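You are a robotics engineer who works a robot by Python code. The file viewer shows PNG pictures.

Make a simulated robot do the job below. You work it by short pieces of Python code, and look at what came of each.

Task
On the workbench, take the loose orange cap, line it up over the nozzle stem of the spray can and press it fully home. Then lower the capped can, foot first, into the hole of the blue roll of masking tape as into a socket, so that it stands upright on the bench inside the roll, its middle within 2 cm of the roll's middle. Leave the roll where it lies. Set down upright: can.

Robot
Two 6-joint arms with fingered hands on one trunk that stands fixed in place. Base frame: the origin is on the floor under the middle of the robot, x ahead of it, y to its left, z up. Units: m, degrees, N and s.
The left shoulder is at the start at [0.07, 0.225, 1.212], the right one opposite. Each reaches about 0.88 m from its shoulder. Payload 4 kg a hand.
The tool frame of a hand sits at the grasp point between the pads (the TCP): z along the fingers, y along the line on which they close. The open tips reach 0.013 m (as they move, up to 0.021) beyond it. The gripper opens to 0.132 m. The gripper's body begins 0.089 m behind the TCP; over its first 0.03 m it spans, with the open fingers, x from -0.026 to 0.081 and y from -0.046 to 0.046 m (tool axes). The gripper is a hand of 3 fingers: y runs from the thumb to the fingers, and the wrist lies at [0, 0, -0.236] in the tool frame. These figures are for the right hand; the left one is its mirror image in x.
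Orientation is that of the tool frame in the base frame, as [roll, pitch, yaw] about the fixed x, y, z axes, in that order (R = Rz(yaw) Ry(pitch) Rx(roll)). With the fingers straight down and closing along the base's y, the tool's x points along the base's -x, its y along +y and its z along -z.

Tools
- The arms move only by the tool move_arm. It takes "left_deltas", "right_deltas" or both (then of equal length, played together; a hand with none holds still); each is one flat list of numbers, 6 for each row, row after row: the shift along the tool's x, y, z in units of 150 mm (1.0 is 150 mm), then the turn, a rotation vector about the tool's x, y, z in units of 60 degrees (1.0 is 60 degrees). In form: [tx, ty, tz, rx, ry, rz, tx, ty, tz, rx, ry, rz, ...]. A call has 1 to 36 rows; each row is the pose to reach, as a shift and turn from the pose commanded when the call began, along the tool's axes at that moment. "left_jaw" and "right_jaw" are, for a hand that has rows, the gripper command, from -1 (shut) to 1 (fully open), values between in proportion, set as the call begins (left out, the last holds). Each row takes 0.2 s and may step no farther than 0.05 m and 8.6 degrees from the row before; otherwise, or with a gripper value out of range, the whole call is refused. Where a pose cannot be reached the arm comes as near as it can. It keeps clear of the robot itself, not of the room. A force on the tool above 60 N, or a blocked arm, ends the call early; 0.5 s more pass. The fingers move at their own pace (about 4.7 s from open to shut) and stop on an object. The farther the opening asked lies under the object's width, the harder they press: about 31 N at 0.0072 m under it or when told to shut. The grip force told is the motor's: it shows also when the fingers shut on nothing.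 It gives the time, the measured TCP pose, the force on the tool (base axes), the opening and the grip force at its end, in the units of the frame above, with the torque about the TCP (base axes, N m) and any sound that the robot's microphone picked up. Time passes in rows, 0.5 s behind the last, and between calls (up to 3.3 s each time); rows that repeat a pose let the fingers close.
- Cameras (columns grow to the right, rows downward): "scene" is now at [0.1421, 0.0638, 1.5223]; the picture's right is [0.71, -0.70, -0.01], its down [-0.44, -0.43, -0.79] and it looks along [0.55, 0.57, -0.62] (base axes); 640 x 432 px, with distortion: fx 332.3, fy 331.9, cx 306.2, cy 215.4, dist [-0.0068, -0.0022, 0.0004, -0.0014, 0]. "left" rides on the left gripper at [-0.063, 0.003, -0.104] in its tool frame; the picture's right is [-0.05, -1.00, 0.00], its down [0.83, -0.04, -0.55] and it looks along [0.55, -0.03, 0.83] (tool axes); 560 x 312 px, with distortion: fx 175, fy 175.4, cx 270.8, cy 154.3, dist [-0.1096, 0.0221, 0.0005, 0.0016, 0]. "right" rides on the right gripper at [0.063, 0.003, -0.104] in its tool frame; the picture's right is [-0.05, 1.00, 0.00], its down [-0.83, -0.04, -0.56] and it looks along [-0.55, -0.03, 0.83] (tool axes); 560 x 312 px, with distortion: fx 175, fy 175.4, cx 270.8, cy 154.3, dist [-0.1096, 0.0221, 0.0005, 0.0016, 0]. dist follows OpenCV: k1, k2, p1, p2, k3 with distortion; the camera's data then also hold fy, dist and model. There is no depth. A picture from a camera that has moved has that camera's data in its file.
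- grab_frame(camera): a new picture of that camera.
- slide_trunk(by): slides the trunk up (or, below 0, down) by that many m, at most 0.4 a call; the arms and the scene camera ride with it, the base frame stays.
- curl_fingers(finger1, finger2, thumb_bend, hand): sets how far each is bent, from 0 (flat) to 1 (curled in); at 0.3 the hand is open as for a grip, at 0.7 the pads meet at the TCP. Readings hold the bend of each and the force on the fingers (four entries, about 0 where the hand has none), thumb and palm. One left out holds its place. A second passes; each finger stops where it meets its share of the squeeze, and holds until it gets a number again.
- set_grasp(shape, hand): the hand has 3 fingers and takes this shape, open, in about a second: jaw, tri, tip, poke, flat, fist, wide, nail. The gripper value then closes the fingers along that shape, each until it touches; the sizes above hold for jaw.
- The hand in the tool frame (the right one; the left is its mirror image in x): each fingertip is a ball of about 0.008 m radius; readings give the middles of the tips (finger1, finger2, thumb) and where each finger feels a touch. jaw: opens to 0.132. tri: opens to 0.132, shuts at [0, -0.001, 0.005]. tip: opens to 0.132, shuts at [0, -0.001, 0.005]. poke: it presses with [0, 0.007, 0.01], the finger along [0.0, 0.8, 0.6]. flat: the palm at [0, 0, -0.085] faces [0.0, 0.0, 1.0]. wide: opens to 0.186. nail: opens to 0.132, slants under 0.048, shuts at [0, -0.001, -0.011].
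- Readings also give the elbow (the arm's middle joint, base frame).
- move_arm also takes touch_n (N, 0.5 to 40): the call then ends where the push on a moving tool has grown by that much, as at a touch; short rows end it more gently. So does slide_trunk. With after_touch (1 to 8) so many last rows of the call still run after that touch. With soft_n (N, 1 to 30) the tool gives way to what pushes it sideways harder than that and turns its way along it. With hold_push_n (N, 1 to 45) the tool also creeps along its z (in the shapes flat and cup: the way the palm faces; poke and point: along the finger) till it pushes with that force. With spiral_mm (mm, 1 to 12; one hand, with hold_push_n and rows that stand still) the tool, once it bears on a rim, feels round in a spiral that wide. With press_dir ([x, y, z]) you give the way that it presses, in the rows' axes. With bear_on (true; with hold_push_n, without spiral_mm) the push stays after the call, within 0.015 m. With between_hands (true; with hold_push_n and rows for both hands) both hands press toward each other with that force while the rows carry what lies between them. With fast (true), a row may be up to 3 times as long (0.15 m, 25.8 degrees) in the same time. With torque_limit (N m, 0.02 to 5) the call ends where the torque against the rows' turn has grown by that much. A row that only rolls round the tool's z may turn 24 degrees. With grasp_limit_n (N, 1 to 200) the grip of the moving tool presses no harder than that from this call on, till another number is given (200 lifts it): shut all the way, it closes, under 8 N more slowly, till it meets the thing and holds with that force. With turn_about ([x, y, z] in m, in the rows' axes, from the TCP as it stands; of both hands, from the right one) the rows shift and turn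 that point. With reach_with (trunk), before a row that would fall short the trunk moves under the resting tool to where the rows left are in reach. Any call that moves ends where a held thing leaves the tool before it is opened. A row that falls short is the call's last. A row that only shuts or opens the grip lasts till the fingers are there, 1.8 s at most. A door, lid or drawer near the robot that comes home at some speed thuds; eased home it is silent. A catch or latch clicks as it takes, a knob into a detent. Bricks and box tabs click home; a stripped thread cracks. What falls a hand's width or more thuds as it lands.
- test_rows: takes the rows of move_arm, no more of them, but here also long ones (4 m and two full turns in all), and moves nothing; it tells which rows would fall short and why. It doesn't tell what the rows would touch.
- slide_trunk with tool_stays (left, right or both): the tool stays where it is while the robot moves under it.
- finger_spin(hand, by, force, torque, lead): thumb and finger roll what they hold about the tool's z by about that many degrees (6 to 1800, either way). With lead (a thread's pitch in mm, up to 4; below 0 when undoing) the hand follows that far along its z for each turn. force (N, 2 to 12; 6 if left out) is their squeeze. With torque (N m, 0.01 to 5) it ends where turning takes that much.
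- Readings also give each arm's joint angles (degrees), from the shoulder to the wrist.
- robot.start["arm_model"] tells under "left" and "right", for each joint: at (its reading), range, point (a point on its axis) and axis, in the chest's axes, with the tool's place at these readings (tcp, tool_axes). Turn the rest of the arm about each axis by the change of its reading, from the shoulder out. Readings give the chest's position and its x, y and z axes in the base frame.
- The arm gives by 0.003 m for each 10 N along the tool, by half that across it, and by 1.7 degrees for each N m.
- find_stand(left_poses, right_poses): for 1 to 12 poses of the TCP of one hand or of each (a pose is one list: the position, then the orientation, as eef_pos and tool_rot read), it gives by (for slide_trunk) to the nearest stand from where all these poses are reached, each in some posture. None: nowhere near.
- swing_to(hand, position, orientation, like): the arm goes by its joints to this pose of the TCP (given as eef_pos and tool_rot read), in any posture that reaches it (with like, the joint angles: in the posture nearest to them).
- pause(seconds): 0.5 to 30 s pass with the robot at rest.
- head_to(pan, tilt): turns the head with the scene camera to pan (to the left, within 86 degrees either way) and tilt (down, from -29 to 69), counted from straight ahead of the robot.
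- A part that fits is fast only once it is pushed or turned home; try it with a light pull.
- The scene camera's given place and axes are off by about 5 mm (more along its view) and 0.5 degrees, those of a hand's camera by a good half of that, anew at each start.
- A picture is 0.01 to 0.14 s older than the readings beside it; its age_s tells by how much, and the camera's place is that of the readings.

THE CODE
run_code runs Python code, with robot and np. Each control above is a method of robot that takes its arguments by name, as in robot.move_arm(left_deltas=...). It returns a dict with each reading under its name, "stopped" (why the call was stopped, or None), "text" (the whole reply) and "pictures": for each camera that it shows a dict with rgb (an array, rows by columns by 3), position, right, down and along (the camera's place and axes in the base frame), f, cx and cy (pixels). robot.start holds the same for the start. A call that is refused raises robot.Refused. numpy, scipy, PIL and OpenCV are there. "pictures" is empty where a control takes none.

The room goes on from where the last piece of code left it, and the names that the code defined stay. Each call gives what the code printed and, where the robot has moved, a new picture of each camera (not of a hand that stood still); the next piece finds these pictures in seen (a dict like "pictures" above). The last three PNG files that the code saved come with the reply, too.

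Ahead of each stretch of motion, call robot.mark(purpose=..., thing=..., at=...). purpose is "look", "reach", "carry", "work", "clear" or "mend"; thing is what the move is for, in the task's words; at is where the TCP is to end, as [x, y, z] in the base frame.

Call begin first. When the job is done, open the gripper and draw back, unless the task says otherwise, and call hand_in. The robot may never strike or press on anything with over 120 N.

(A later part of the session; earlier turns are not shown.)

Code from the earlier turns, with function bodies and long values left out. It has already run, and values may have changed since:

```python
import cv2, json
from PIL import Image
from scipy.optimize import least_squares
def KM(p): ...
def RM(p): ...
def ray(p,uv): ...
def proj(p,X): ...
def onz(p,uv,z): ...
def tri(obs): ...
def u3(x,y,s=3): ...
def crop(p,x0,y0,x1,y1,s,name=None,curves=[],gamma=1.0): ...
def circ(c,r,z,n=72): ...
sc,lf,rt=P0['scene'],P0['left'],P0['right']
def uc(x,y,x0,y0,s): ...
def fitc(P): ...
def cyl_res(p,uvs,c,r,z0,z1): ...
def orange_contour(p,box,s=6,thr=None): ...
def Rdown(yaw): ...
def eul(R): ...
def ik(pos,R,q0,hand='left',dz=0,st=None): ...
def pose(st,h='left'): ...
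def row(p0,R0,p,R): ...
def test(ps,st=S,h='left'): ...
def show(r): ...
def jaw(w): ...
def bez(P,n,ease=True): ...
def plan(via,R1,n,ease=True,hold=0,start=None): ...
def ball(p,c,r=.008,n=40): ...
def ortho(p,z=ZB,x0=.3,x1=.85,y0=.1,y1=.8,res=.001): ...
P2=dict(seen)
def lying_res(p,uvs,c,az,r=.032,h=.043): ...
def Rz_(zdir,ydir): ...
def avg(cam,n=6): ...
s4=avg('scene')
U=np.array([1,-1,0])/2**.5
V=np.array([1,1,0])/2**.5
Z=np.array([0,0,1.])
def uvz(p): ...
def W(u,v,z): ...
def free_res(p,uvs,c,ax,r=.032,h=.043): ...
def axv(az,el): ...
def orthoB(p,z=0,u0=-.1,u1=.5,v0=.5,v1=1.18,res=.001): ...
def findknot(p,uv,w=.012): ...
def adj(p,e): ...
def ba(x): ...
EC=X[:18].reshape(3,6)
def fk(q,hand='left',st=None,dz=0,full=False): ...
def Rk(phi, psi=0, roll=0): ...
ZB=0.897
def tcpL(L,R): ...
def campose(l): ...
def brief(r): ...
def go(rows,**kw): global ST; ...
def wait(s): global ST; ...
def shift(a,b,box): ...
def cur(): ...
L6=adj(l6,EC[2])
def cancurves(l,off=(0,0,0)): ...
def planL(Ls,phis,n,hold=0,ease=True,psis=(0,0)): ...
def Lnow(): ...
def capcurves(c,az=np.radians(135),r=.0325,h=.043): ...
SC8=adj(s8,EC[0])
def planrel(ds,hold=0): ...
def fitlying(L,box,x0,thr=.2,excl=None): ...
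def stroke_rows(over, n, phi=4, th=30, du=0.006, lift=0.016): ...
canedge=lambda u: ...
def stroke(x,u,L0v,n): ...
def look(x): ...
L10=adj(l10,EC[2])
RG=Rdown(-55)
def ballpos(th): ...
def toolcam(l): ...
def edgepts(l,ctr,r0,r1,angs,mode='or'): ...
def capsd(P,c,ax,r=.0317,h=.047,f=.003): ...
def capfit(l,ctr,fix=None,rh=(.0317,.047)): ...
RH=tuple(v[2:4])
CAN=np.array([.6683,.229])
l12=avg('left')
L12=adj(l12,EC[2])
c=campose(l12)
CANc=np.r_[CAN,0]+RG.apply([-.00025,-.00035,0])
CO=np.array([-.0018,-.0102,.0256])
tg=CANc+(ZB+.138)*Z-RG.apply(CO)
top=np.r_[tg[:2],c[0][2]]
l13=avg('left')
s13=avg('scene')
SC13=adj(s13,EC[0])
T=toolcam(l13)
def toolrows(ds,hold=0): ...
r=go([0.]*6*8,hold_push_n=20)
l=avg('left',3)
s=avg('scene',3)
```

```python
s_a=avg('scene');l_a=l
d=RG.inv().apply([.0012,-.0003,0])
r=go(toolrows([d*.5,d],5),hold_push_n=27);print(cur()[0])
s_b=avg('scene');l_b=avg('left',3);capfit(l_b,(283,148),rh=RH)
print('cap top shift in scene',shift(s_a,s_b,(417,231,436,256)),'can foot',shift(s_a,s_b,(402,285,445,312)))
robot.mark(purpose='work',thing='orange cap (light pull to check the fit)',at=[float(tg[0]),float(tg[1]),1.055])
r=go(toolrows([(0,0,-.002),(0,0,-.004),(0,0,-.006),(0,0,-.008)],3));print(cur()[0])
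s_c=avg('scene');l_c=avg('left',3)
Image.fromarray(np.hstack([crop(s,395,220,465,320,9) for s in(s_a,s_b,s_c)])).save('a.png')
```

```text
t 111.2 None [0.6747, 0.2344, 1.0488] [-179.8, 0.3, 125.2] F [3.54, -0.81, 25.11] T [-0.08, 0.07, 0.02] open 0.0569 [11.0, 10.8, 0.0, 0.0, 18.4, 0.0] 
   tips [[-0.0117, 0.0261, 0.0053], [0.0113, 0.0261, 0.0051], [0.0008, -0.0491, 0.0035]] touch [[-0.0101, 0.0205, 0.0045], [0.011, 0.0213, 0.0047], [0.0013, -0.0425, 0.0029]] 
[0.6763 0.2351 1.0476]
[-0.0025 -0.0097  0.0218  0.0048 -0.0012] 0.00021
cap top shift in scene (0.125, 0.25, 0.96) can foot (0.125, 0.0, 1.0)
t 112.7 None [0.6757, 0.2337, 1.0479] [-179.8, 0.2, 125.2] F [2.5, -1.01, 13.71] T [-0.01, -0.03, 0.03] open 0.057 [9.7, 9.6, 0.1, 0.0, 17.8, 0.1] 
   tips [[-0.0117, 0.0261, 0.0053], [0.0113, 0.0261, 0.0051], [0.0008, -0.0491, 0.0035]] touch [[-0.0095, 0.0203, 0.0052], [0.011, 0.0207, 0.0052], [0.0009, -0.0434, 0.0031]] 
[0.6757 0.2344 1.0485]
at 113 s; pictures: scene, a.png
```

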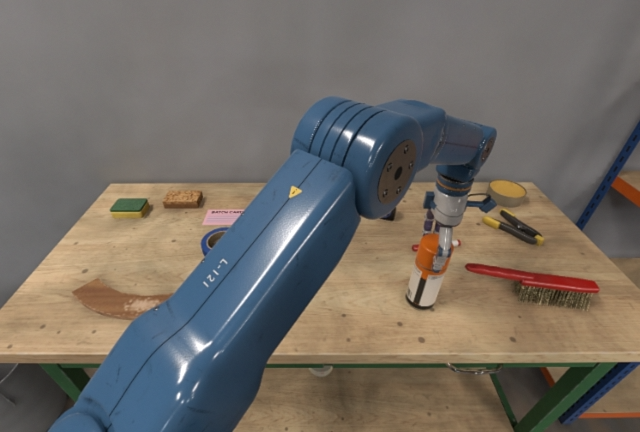

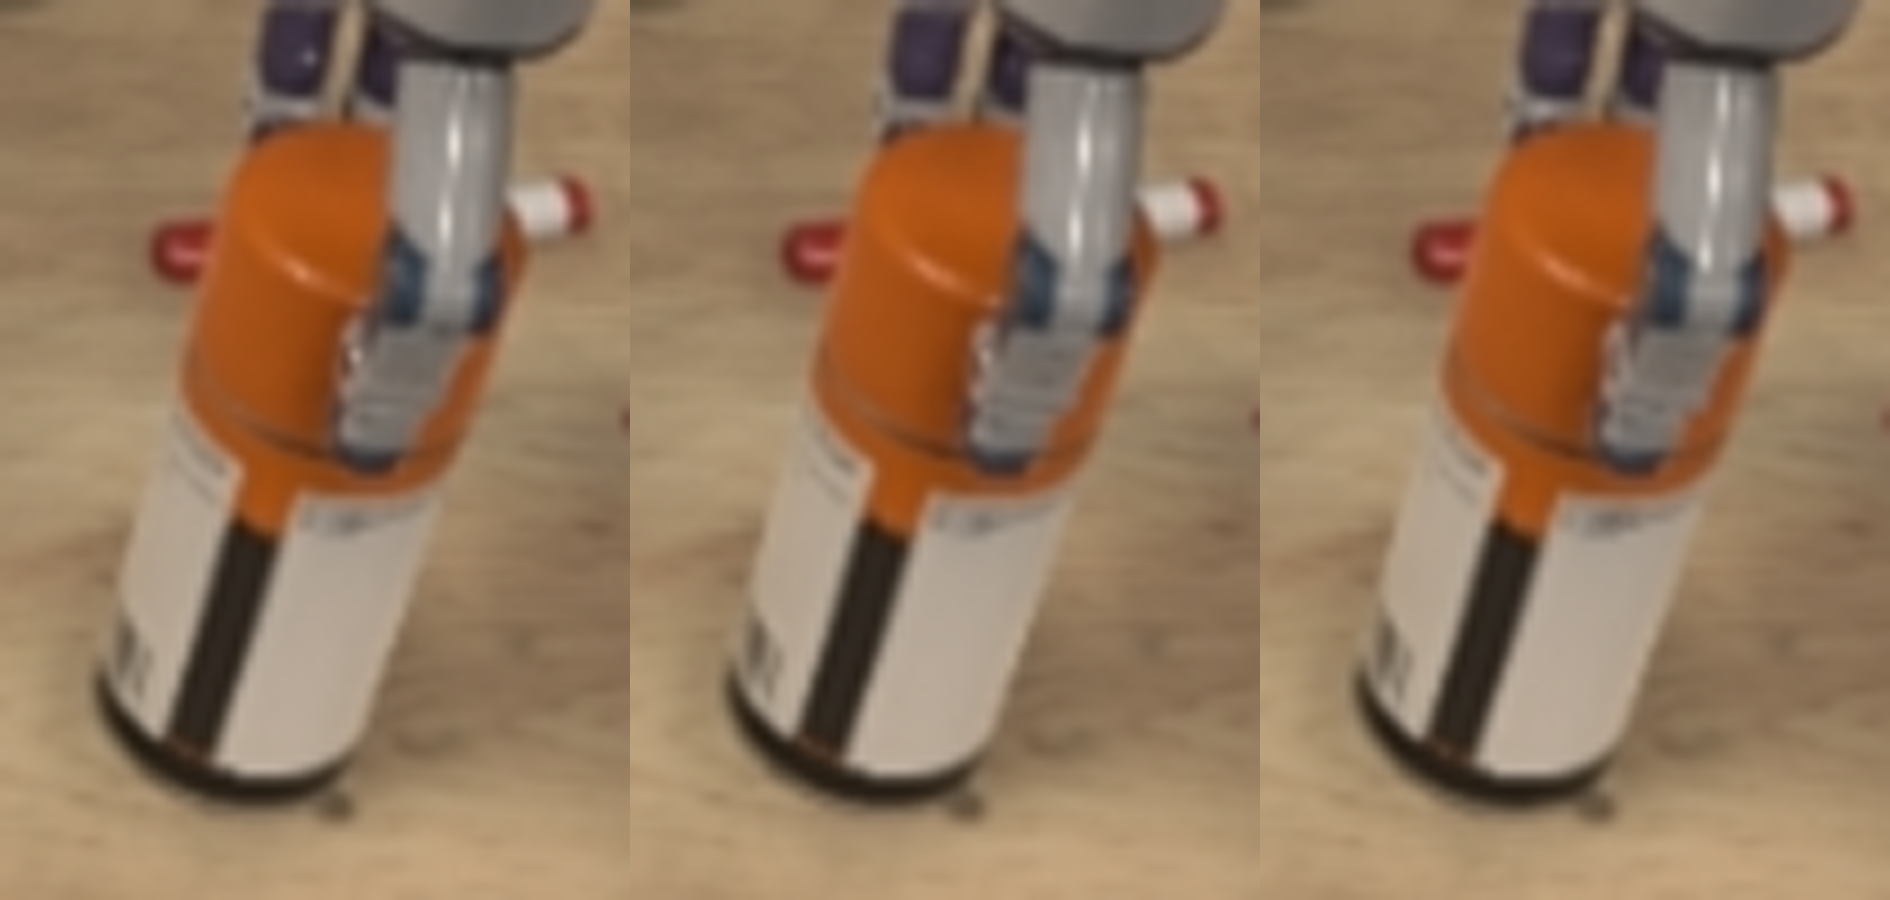

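```python
r=go(toolrows([np.r_[-d[:2]*k/6,-.0024*k] for k in range(1,7)],4));print(cur()[0])
s_d=avg('scene');l_d=avg('left',3);capfit(l_d,(283,148),rh=RH)
Image.fromarray(np.hstack([crop(l_d,205,55,365,205,6,gamma=.7),crop(s_d,395,220,475,320,9)])).save('a.png')
```

```text
t 114.8 None [0.6764, 0.2354, 1.0582] [-179.8, 0.2, 125.2] F [0.13, -0.6, -2.94] T [0.03, -0.05, -0.01] open 0.0561 [8.6, 8.4, 0.0, 0.0, 16.3, 0.0] 
   tips [[-0.0124, 0.0267, 0.0067], [0.0123, 0.0277, 0.006], [-0.0003, -0.048, 0.0043]] touch [[-0.0102, 0.0213, 0.0048], [0.0112, 0.0224, 0.005], [0.0012, -0.0416, 0.0041]] 
[0.6769 0.2361 1.0577]
[-0.0035 -0.0092  0.0237  0.0518  0.0031] 0.00031
at 115 s; pictures: scene, left, a.png
```

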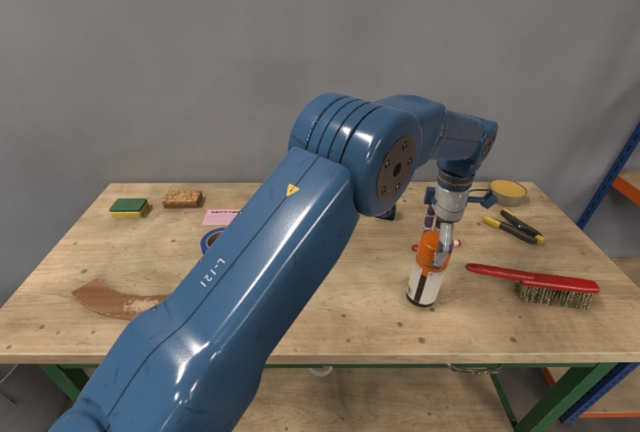

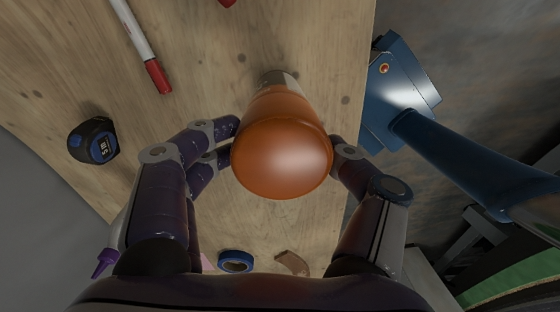

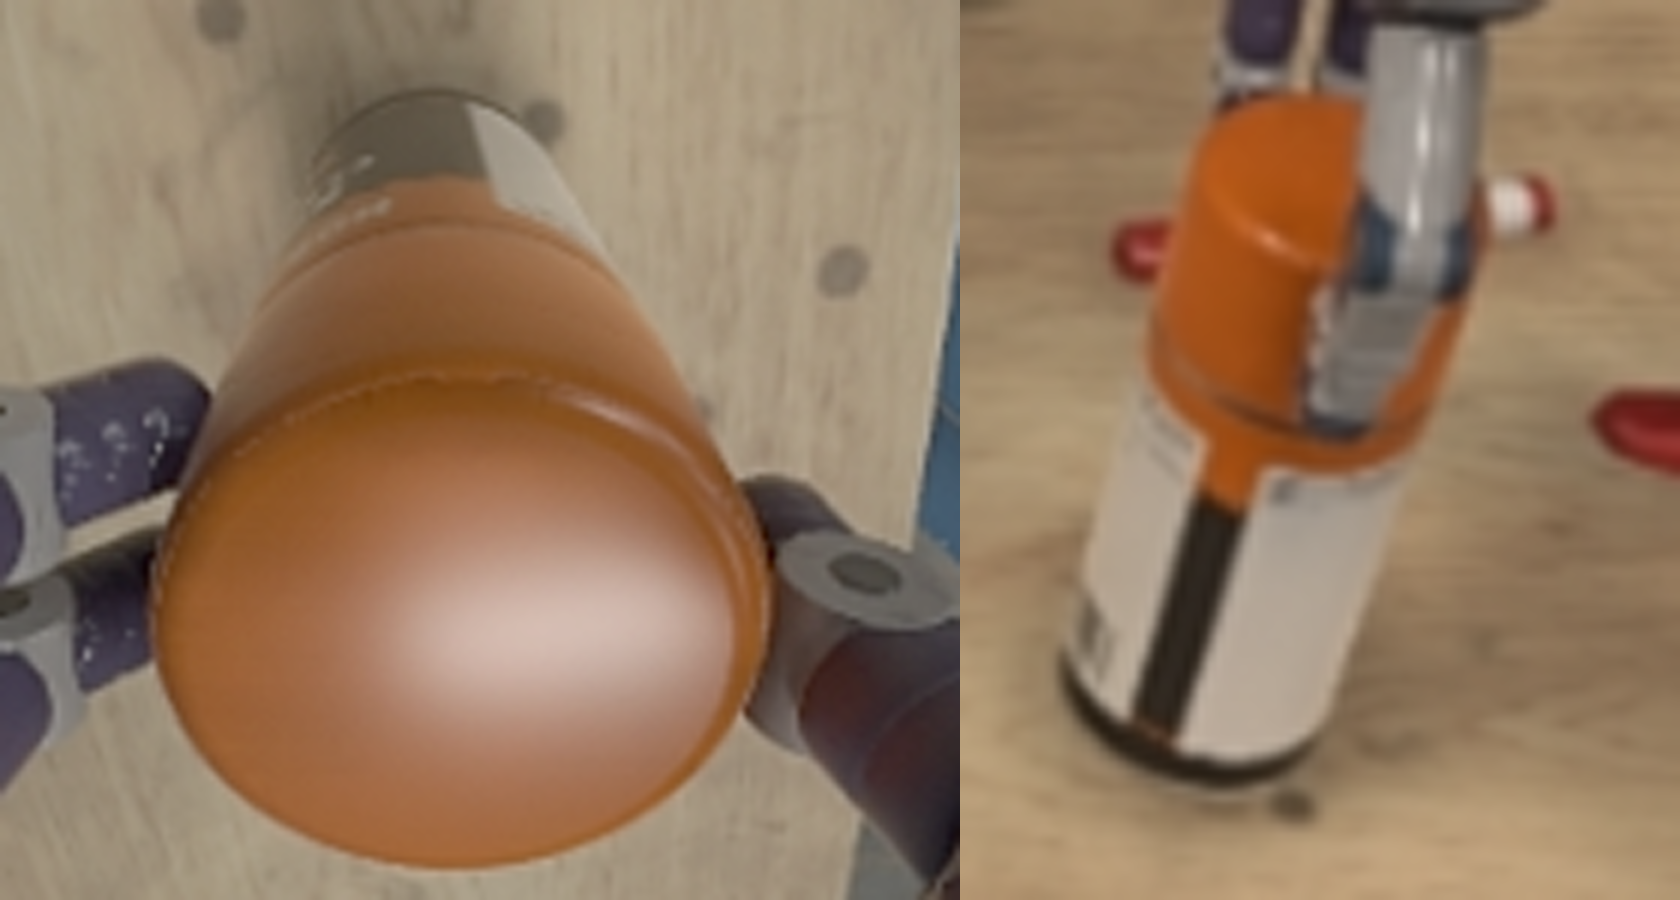

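```python
def blue_contour(p,box,s=8):
    x0,y0,x1,y1=box
    a=cv2.resize(p['rgb'][y0:y1,x0:x1],None,fx=s,fy=s,interpolation=cv2.INTER_CUBIC).astype(float)
    m=((a[...,2]-a[...,0])>-3).astype(np.uint8)
    cs,_=cv2.findContours(m,cv2.RETR_EXTERNAL,cv2.CHAIN_APPROX_NONE);c=max(cs,key=cv2.contourArea)[:,0];c=c[::max(1,len(c)//60)]
    return [uc(x,y,x0,y0,s) for x,y in c]
for n,p,box in(('s8',SC8,(180,172,245,218)),('l10',L10,(193,207,235,243)),('l12',L12,(214,222,262,260)),('l6',L6,(252,222,300,272))):
    k=blue_contour(p,box);r=least_squares(lambda v:cyl_res(p,k,v[:2],v[2],ZB,ZB+v[3]),[.443,.705,.055,.025],loss='soft_l1',f_scale=.0005);print(n,r.x,np.std(r.fun).round(4))
le=avg('left');T=toolcam(le);print(shift(l_d,le,(225,165,310,205)),shift(l_d,le,(258,72,300,95)))
foot=[uc(a,b,205,55,6) for a,b in[(312,165),(332,132),(370,101),(435,87),(490,100),(525,123),(545,150)]]
HF=.0237+.129
r=least_squares(lambda v:[np.linalg.norm(onz(T,u,HF)[:2]-v)-.0325 for u in foot],[0,-.01]);print('foot in tool',r.x,r.fun);FO=np.r_[r.x,HF]
```

```text
s8 [0.4513 0.709  0.0565 0.0239] 0.0003
l10 [0.4488 0.7054 0.0563 0.0239] 0.0005
l12 [0.448  0.7057 0.0564 0.0244] 0.0005
l6 [0.4439 0.7101 0.0567 0.0256] 0.0007
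(0.0, 0.0, 1.0) (0.0, 0.0, 1.0)
foot in tool [-0.0003 -0.011 ] [-0.0003  0.0001  0.0003 -0.     -0.0001  0.0001 -0.0002]
at 115 s; pictures: none, as the robot has not moved
```

```python
ROLL=np.array([.4475,.707]);c=cur();tg=np.r_[ROLL,ZB+.040]-RG.apply(FO)
robot.mark(purpose='carry',thing='capped spray can (into the blue roll of masking tape)',at=[float(a) for a in tg-.04*Z])
m=c[0]+(tg-c[0])*.4;m[2]=tg[2]
rows=plan([c[0]+.015*Z,m,tg],RG,24,hold=2,start=c);t=robot.test_rows(left_deltas=rows)['text'];assert t.startswith('every'),t
r=go(rows);l14=avg('left');s14=avg('scene');L14=adj(l14,EC[2]);SC14=adj(s14,EC[0]);T=toolcam(l14);print(cur()[0],tg)
crop(T,215,30,345,150,10,'a.png',[circ(FO,.0325,HF),circ(FO,.0563,HF+.016),circ(FO,.038,HF+.016)],gamma=.7);
```

```text
t 120.7 None [0.4563, 0.7131, 1.0899] [-179.8, 0.1, 125.0] F [0.33, 0.36, -3.08] T [0.0, -0.03, 0.01] open 0.0559 [8.4, 8.3, 0.0, 0.0, 16.4, 0.0] 
   tips [[-0.012, 0.0267, 0.0056], [0.0121, 0.0265, 0.0055], [0.0003, -0.0486, 0.0037]] touch [[-0.0104, 0.0208, 0.0046], [0.0115, 0.0217, 0.005], [0.0017, -0.0426, 0.0041]] 
[0.4565 0.7135 1.0899] [0.4563 0.7136 1.0897]
at 121 s; pictures: scene, left, a.png
```

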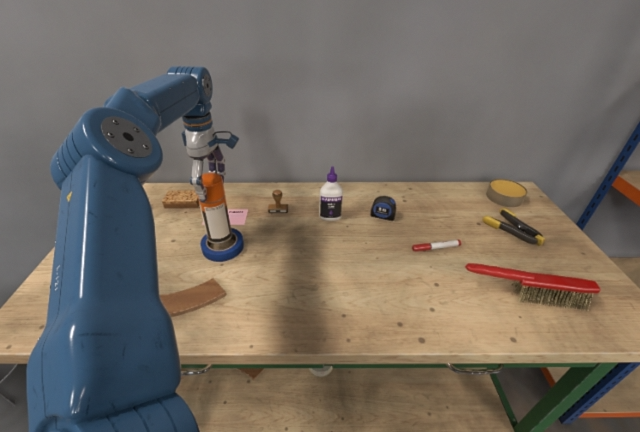

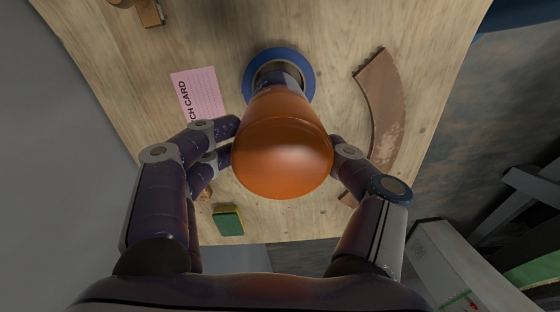

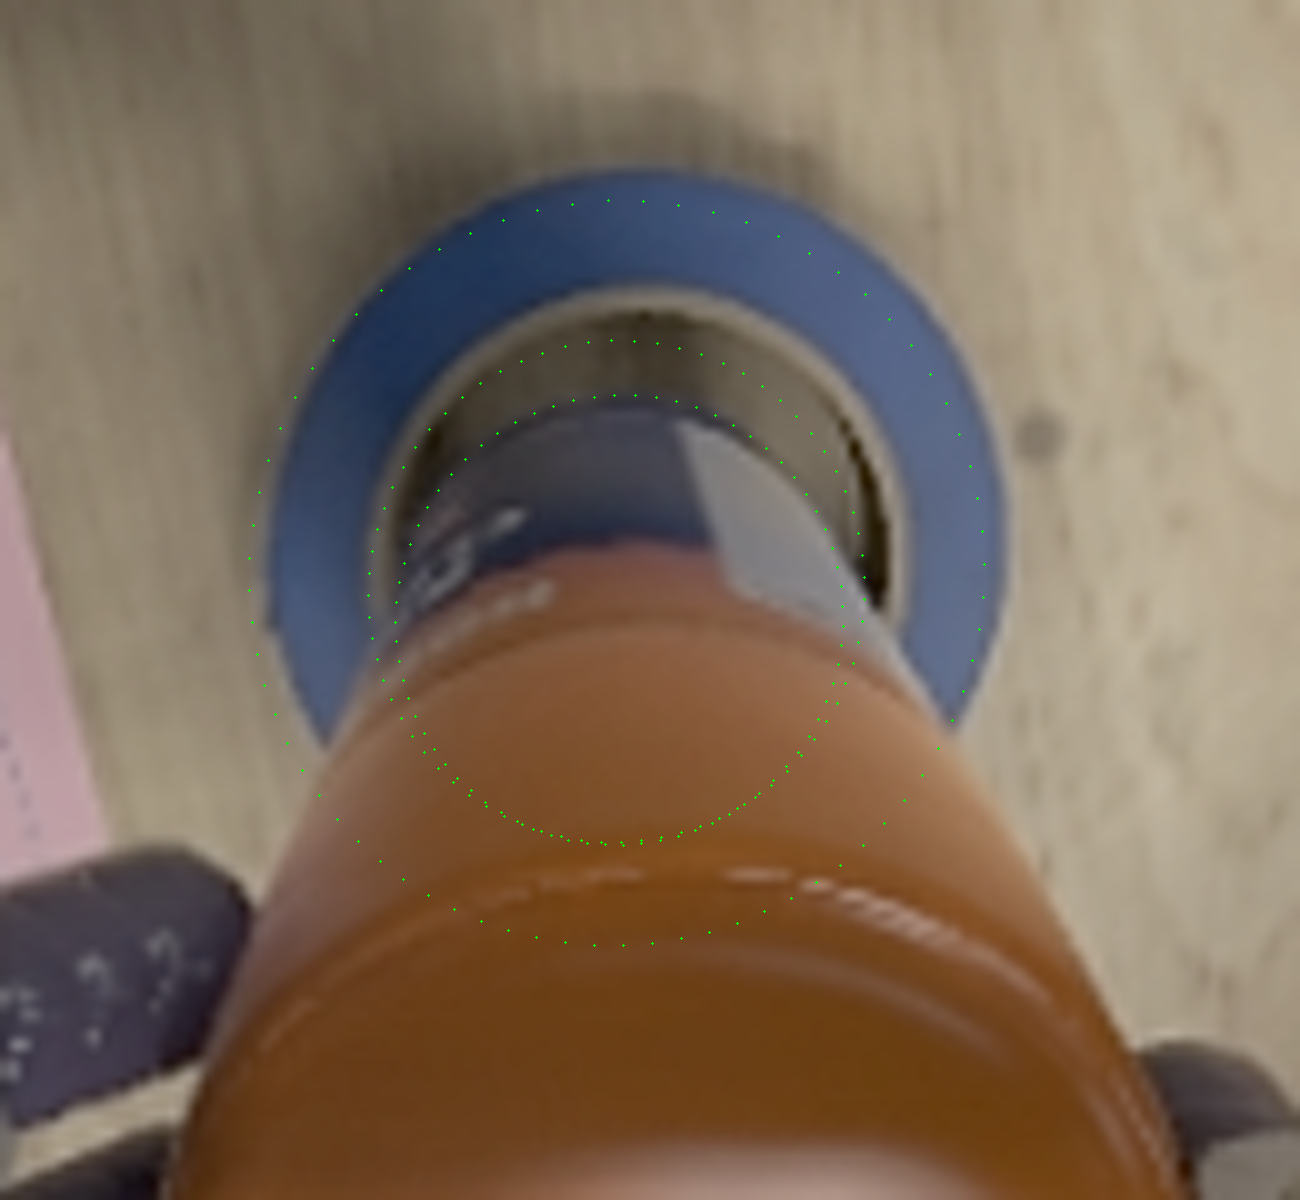

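```python
P=lambda pts,z:[onz(T,uc(a,b,215,30,10),z) for a,b in pts]
co=fitc(P([(325,745),(280,650),(270,540),(300,410),(385,280),(500,200),(645,167),(790,200),(905,280),(980,400),(1007,530),(990,650),(955,722)],HF+.0155))
ci=fitc(P([(392,560),(410,460),(470,375),(560,323),(650,310),(740,328),(820,385),(872,465),(890,550)],HF+.0155))
ft=P([(410,540),(450,475),(530,422),(620,400),(700,413),(770,455),(815,510)],HF)
rf=least_squares(lambda v:[np.linalg.norm(p[:2]-v)-.0325 for p in ft],[0,-.01]).x;dd=(co[0]+ci[0])/2-rf;print(co,ci,rf,dd)
assert np.linalg.norm(dd)<.009
robot.mark(purpose='carry',thing='capped spray can (into the blue roll of masking tape)',at=[float(a) for a in tg-.04*Z+RG.apply([*dd,0])])
ds=[(*(dd*.4),.001),(*(dd*.8),.004),(*dd,.008)]+[(*dd,z) for z in(.013,.018,.023,.028,.032,.035,.037,.039,.041,.043,.045,.047,.049)]
r=go(toolrows(ds,2),touch_n=4.5);c=cur();print(c[0],'foot',c[0][2]-HF-ZB)
l=avg('left',3);s=avg('scene',3)
Image.fromarray(np.hstack([crop(l,205,25,355,175,6,gamma=.7),crop(s,180,170,270,270,9)])).save('a.png')
```

```text
(array([-0.0049, -0.014 ]), np.float64(0.0558), np.float64(0.0003)) (array([-0.0049, -0.0141]), np.float64(0.0379), np.float64(0.0002)) [ 0.0002 -0.0109] [-0.0051 -0.0032]
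t 124.0 stopped in row 14 (left hand): the force on the tool changed by as much as was asked; the commanded pose now lies on the row's line, as far along as the tool got [0.4553, 0.7078, 1.0512] [-179.8, 0.1, 125.0] F [0.0, -1.0, -0.8] T [0.02, -0.03, -0.03] open 0.056 [9.0, 8.9, 0.0, 0.0, 17.5, 0.0] 
   tips [[-0.0126, 0.0254, 0.0045], [0.0124, 0.0259, 0.0045], [0.0003, -0.0486, 0.0037]] touch [[-0.0106, 0.0211, 0.0051], [0.0111, 0.0218, 0.0048], [0.001, -0.0438, 0.0048]] 
[0.4555 0.7074 1.0516] foot 0.0018553609119011938
at 124 s; pictures: scene, left, a.png
```

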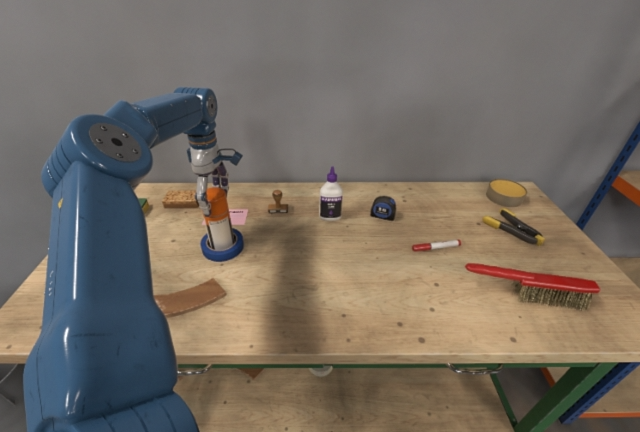

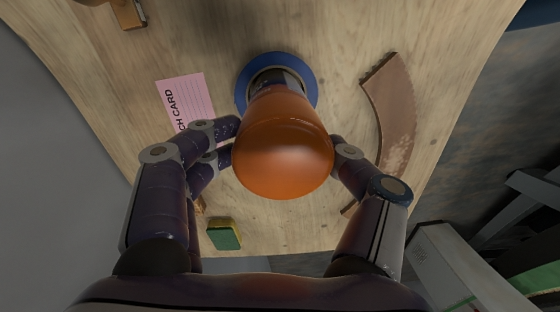

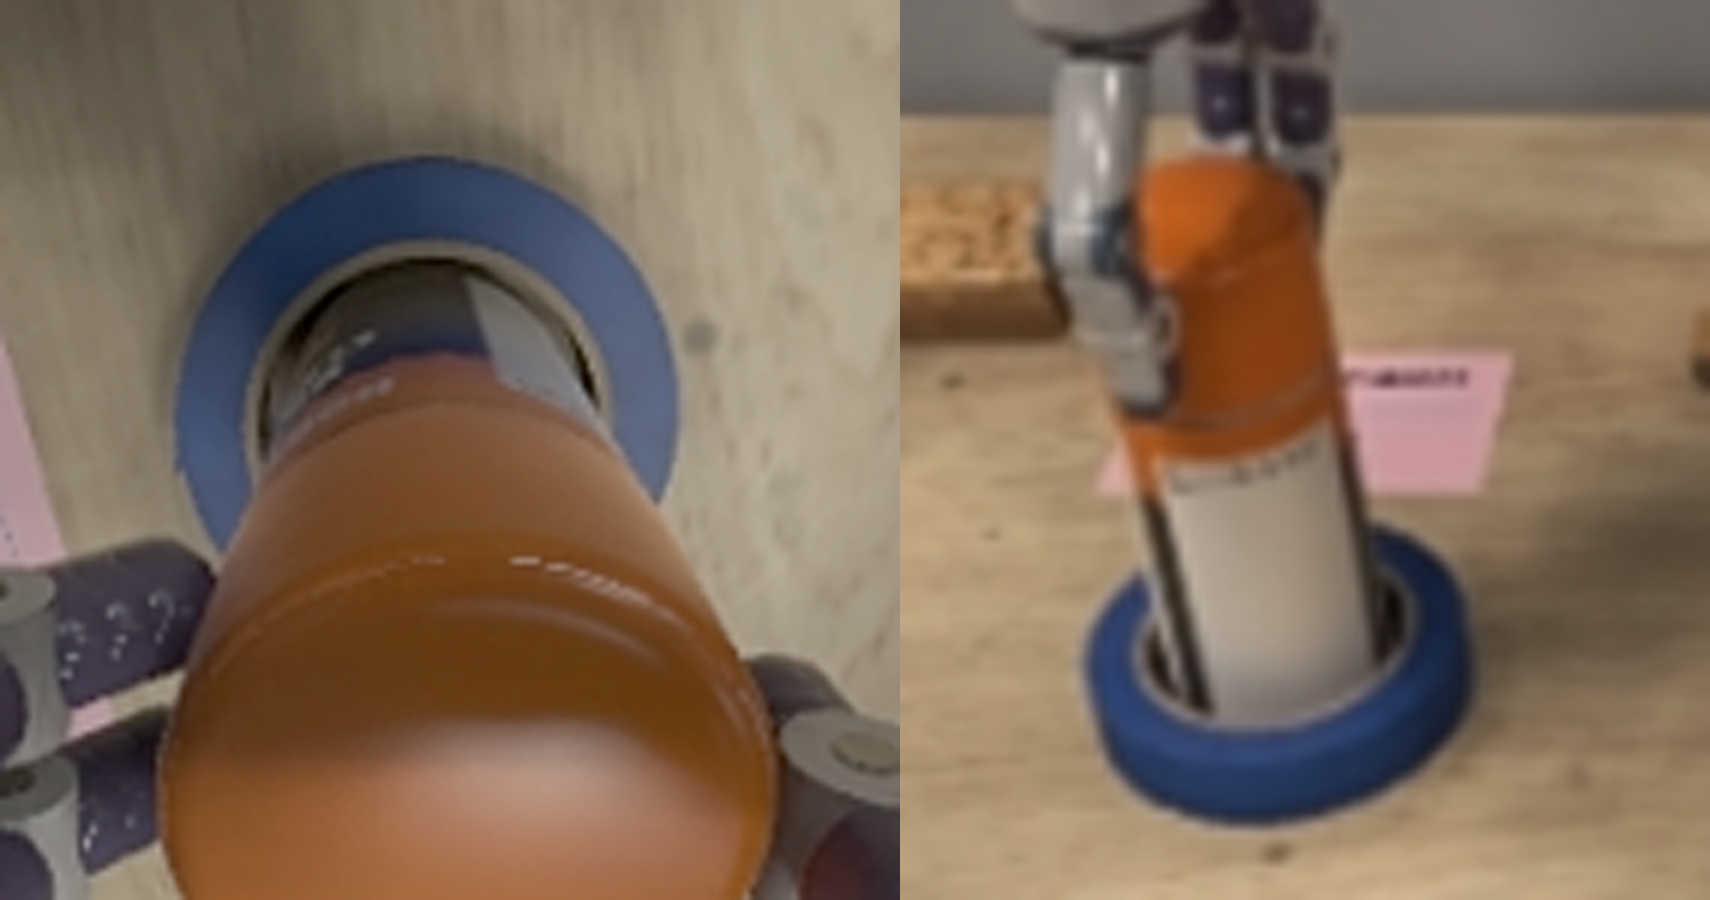

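```python
c=cur();end=c[0]+.12*Z-.07*V+.11*U
robot.mark(purpose='clear',thing='capped spray can',at=[float(a) for a in end])
r=go(toolrows([(0,0,.0008)],3),left_jaw=jaw(.112))
assert r['left_opening']>.09 and max(r['left_finger forces'])<.6
c=cur();rows=plan([c[0]+.08*Z,c[0]+.115*Z,end],RG,11,start=c);t=robot.test_rows(left_deltas=rows)['text'];assert t.startswith('every'),t
r=go(rows,left_jaw=1)
sF=avg('scene');lF=avg('left');SCF=adj(sF,EC[0]);LF=adj(lF,EC[2])
Image.fromarray(np.hstack([crop(s14,180,170,270,270,9),crop(sF,180,170,270,270,9)])).save('a.png')
crop(lF,100,60,400,280,5,'b.png',gamma=.7)
for n,b,ref in(('glue',(315,162,347,222),s4),('tape measure',(368,193,398,222),P2['scene']),('pen',(440,236,465,250),sc),('brush',(465,260,600,310),sc),('stamp',(265,187,292,216),sc),('roll',(204,252,240,264),s14),('offcut',(208,290,228,300),s14)): print(n,shift(ref,sF,b))
```

```text
t 125.7 None [0.456, 0.7074, 1.0501] [-179.8, 0.1, 125.0] F [-0.3, 0.19, -0.08] T [-0.03, -0.04, 0.01] open 0.1128 [0.0, 0.0, 0.0, 0.0, 0.1, 0.1] 
   tips [[-0.0127, 0.0652, 0.0046], [0.0124, 0.0641, 0.0053], [0.0006, -0.0648, 0.0035]] touch None 
t 129.1 None [0.483, 0.5802, 1.1695] [179.9, -0.2, 124.9] F [-0.2, 1.1, 0.4] T [0.05, 0.01, -0.03] open 0.132 [0.1, 0.1, 0.0, 0.0, 0.1, 0.0] 
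   tips [[-0.0116, 0.0743, 0.0039], [0.012, 0.0741, 0.0049], [-0.0002, -0.0747, 0.0034]] touch None 
glue (0.0, -0.125, 0.97)
tape measure (0.0, 0.0, 0.99)
pen (-0.25, -0.125, 0.81)
brush (0.0, -0.125, 0.97)
stamp (0.0, 0.0, 0.99)
roll (0.0, 0.0, 1.0)
offcut (0.125, -0.125, 1.0)
at 129 s; pictures: scene, left, a.png, b.png
```

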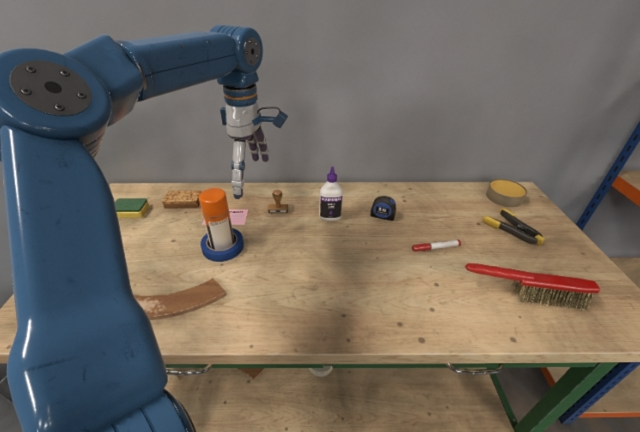

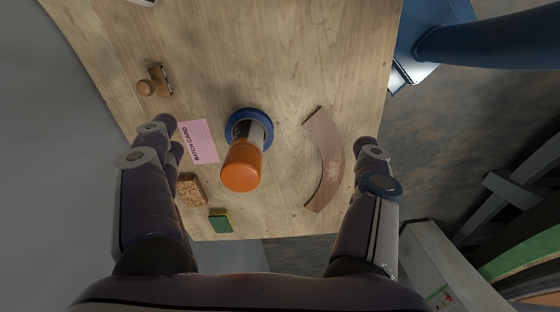

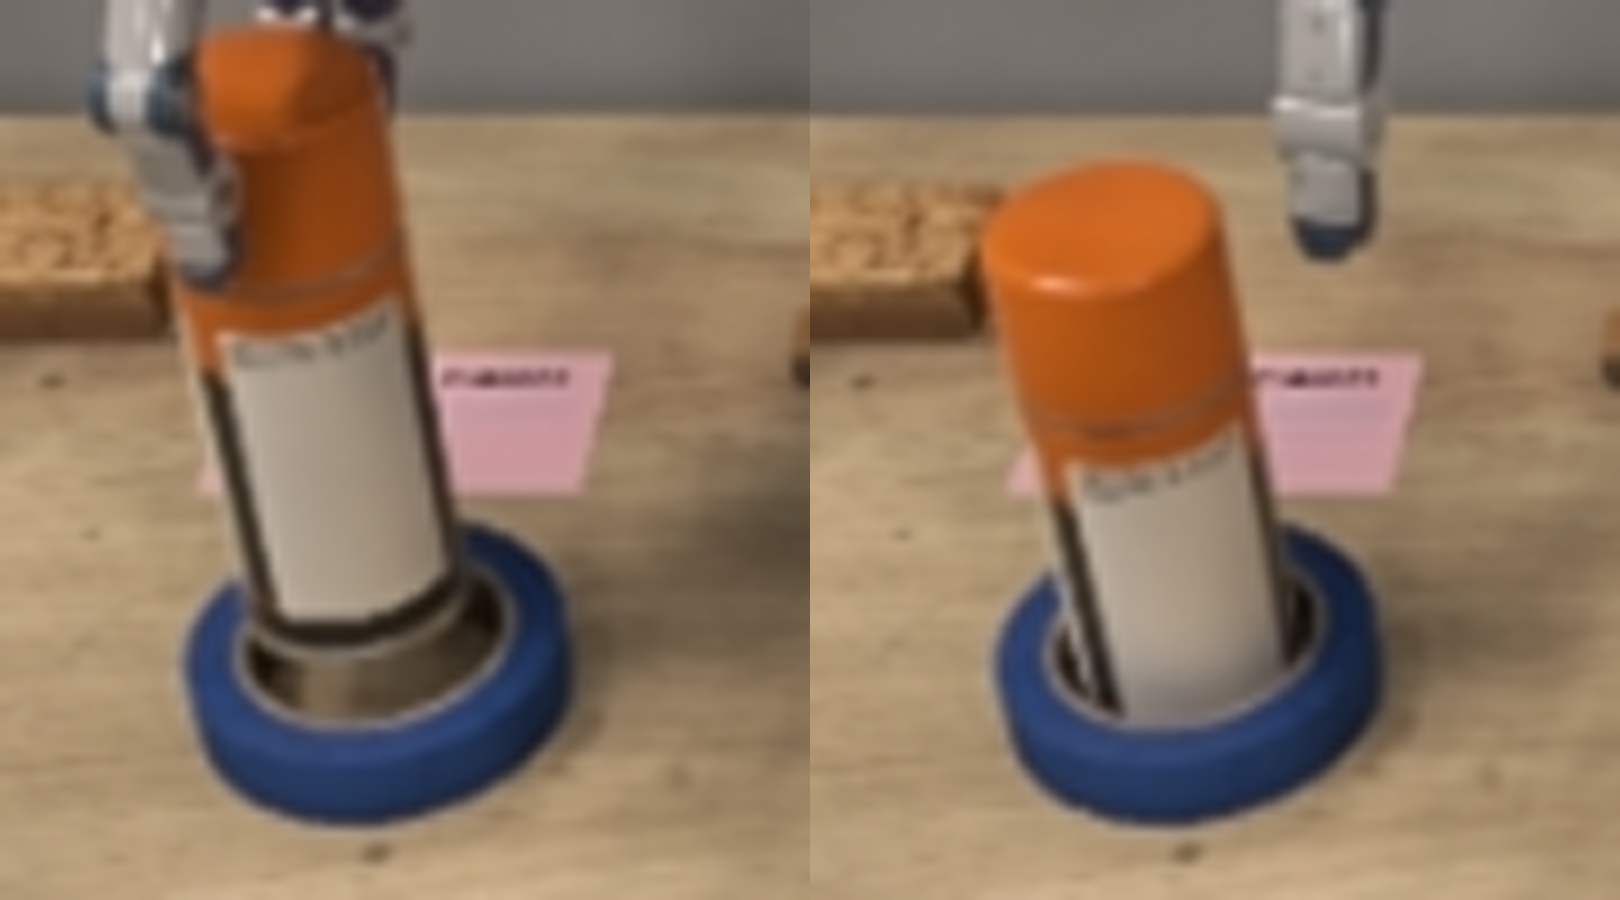

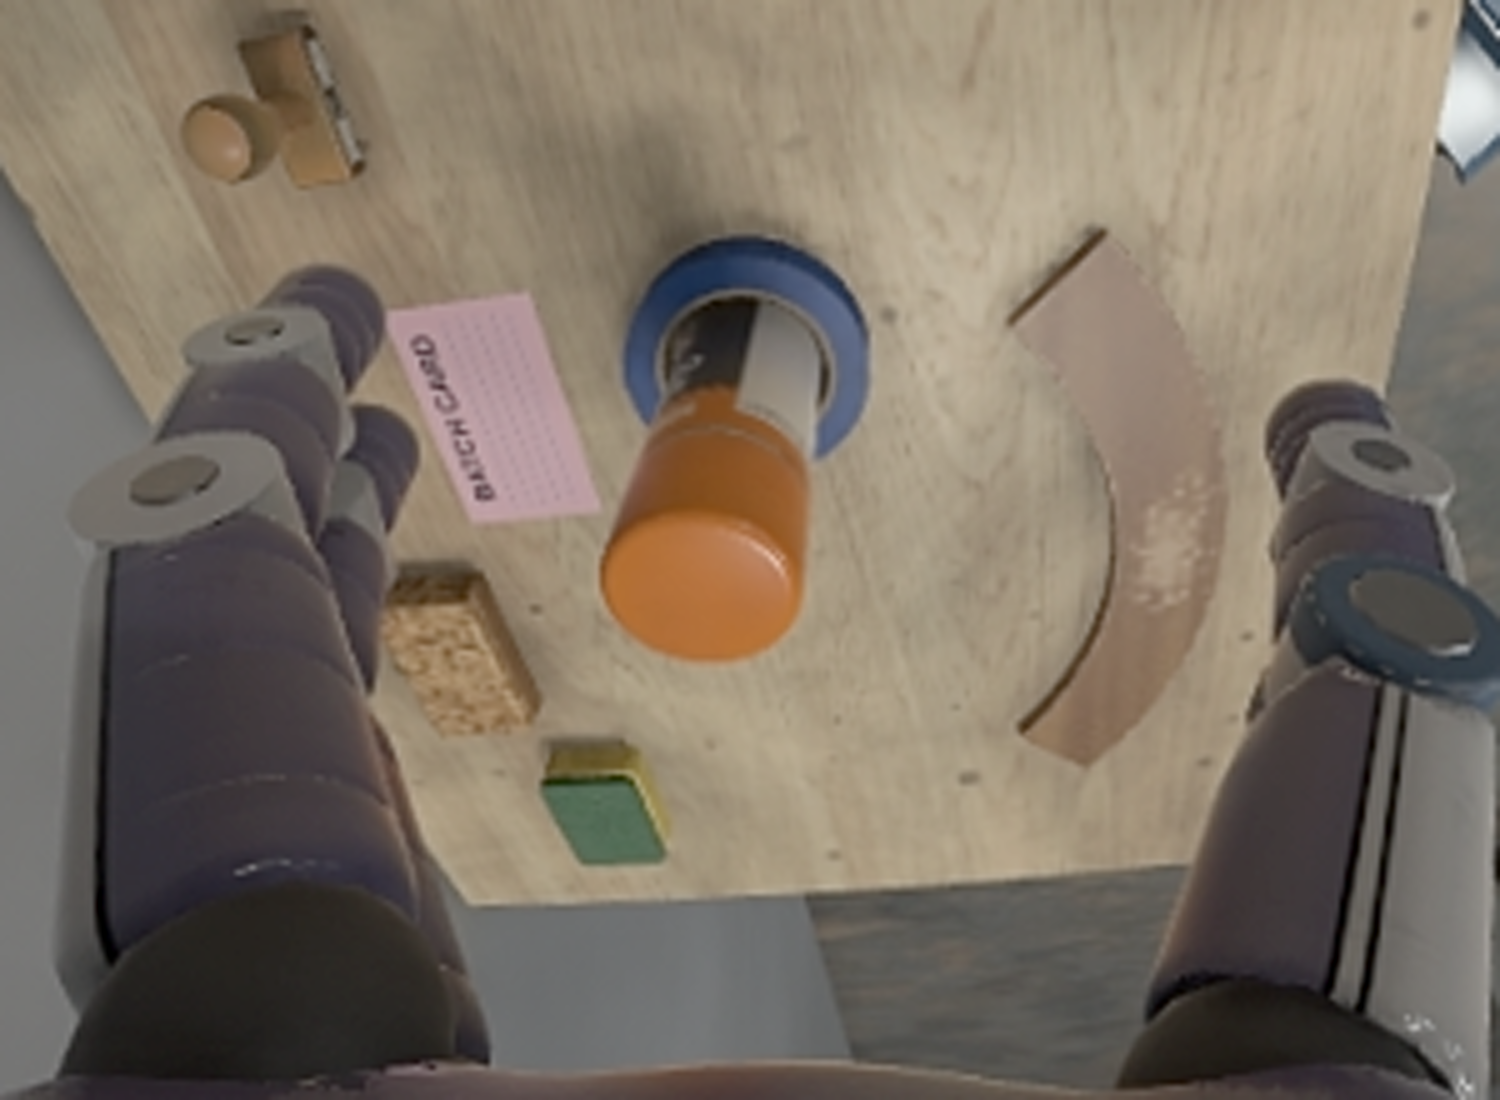

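Request:
hand_in()

```text
Handed in.
```

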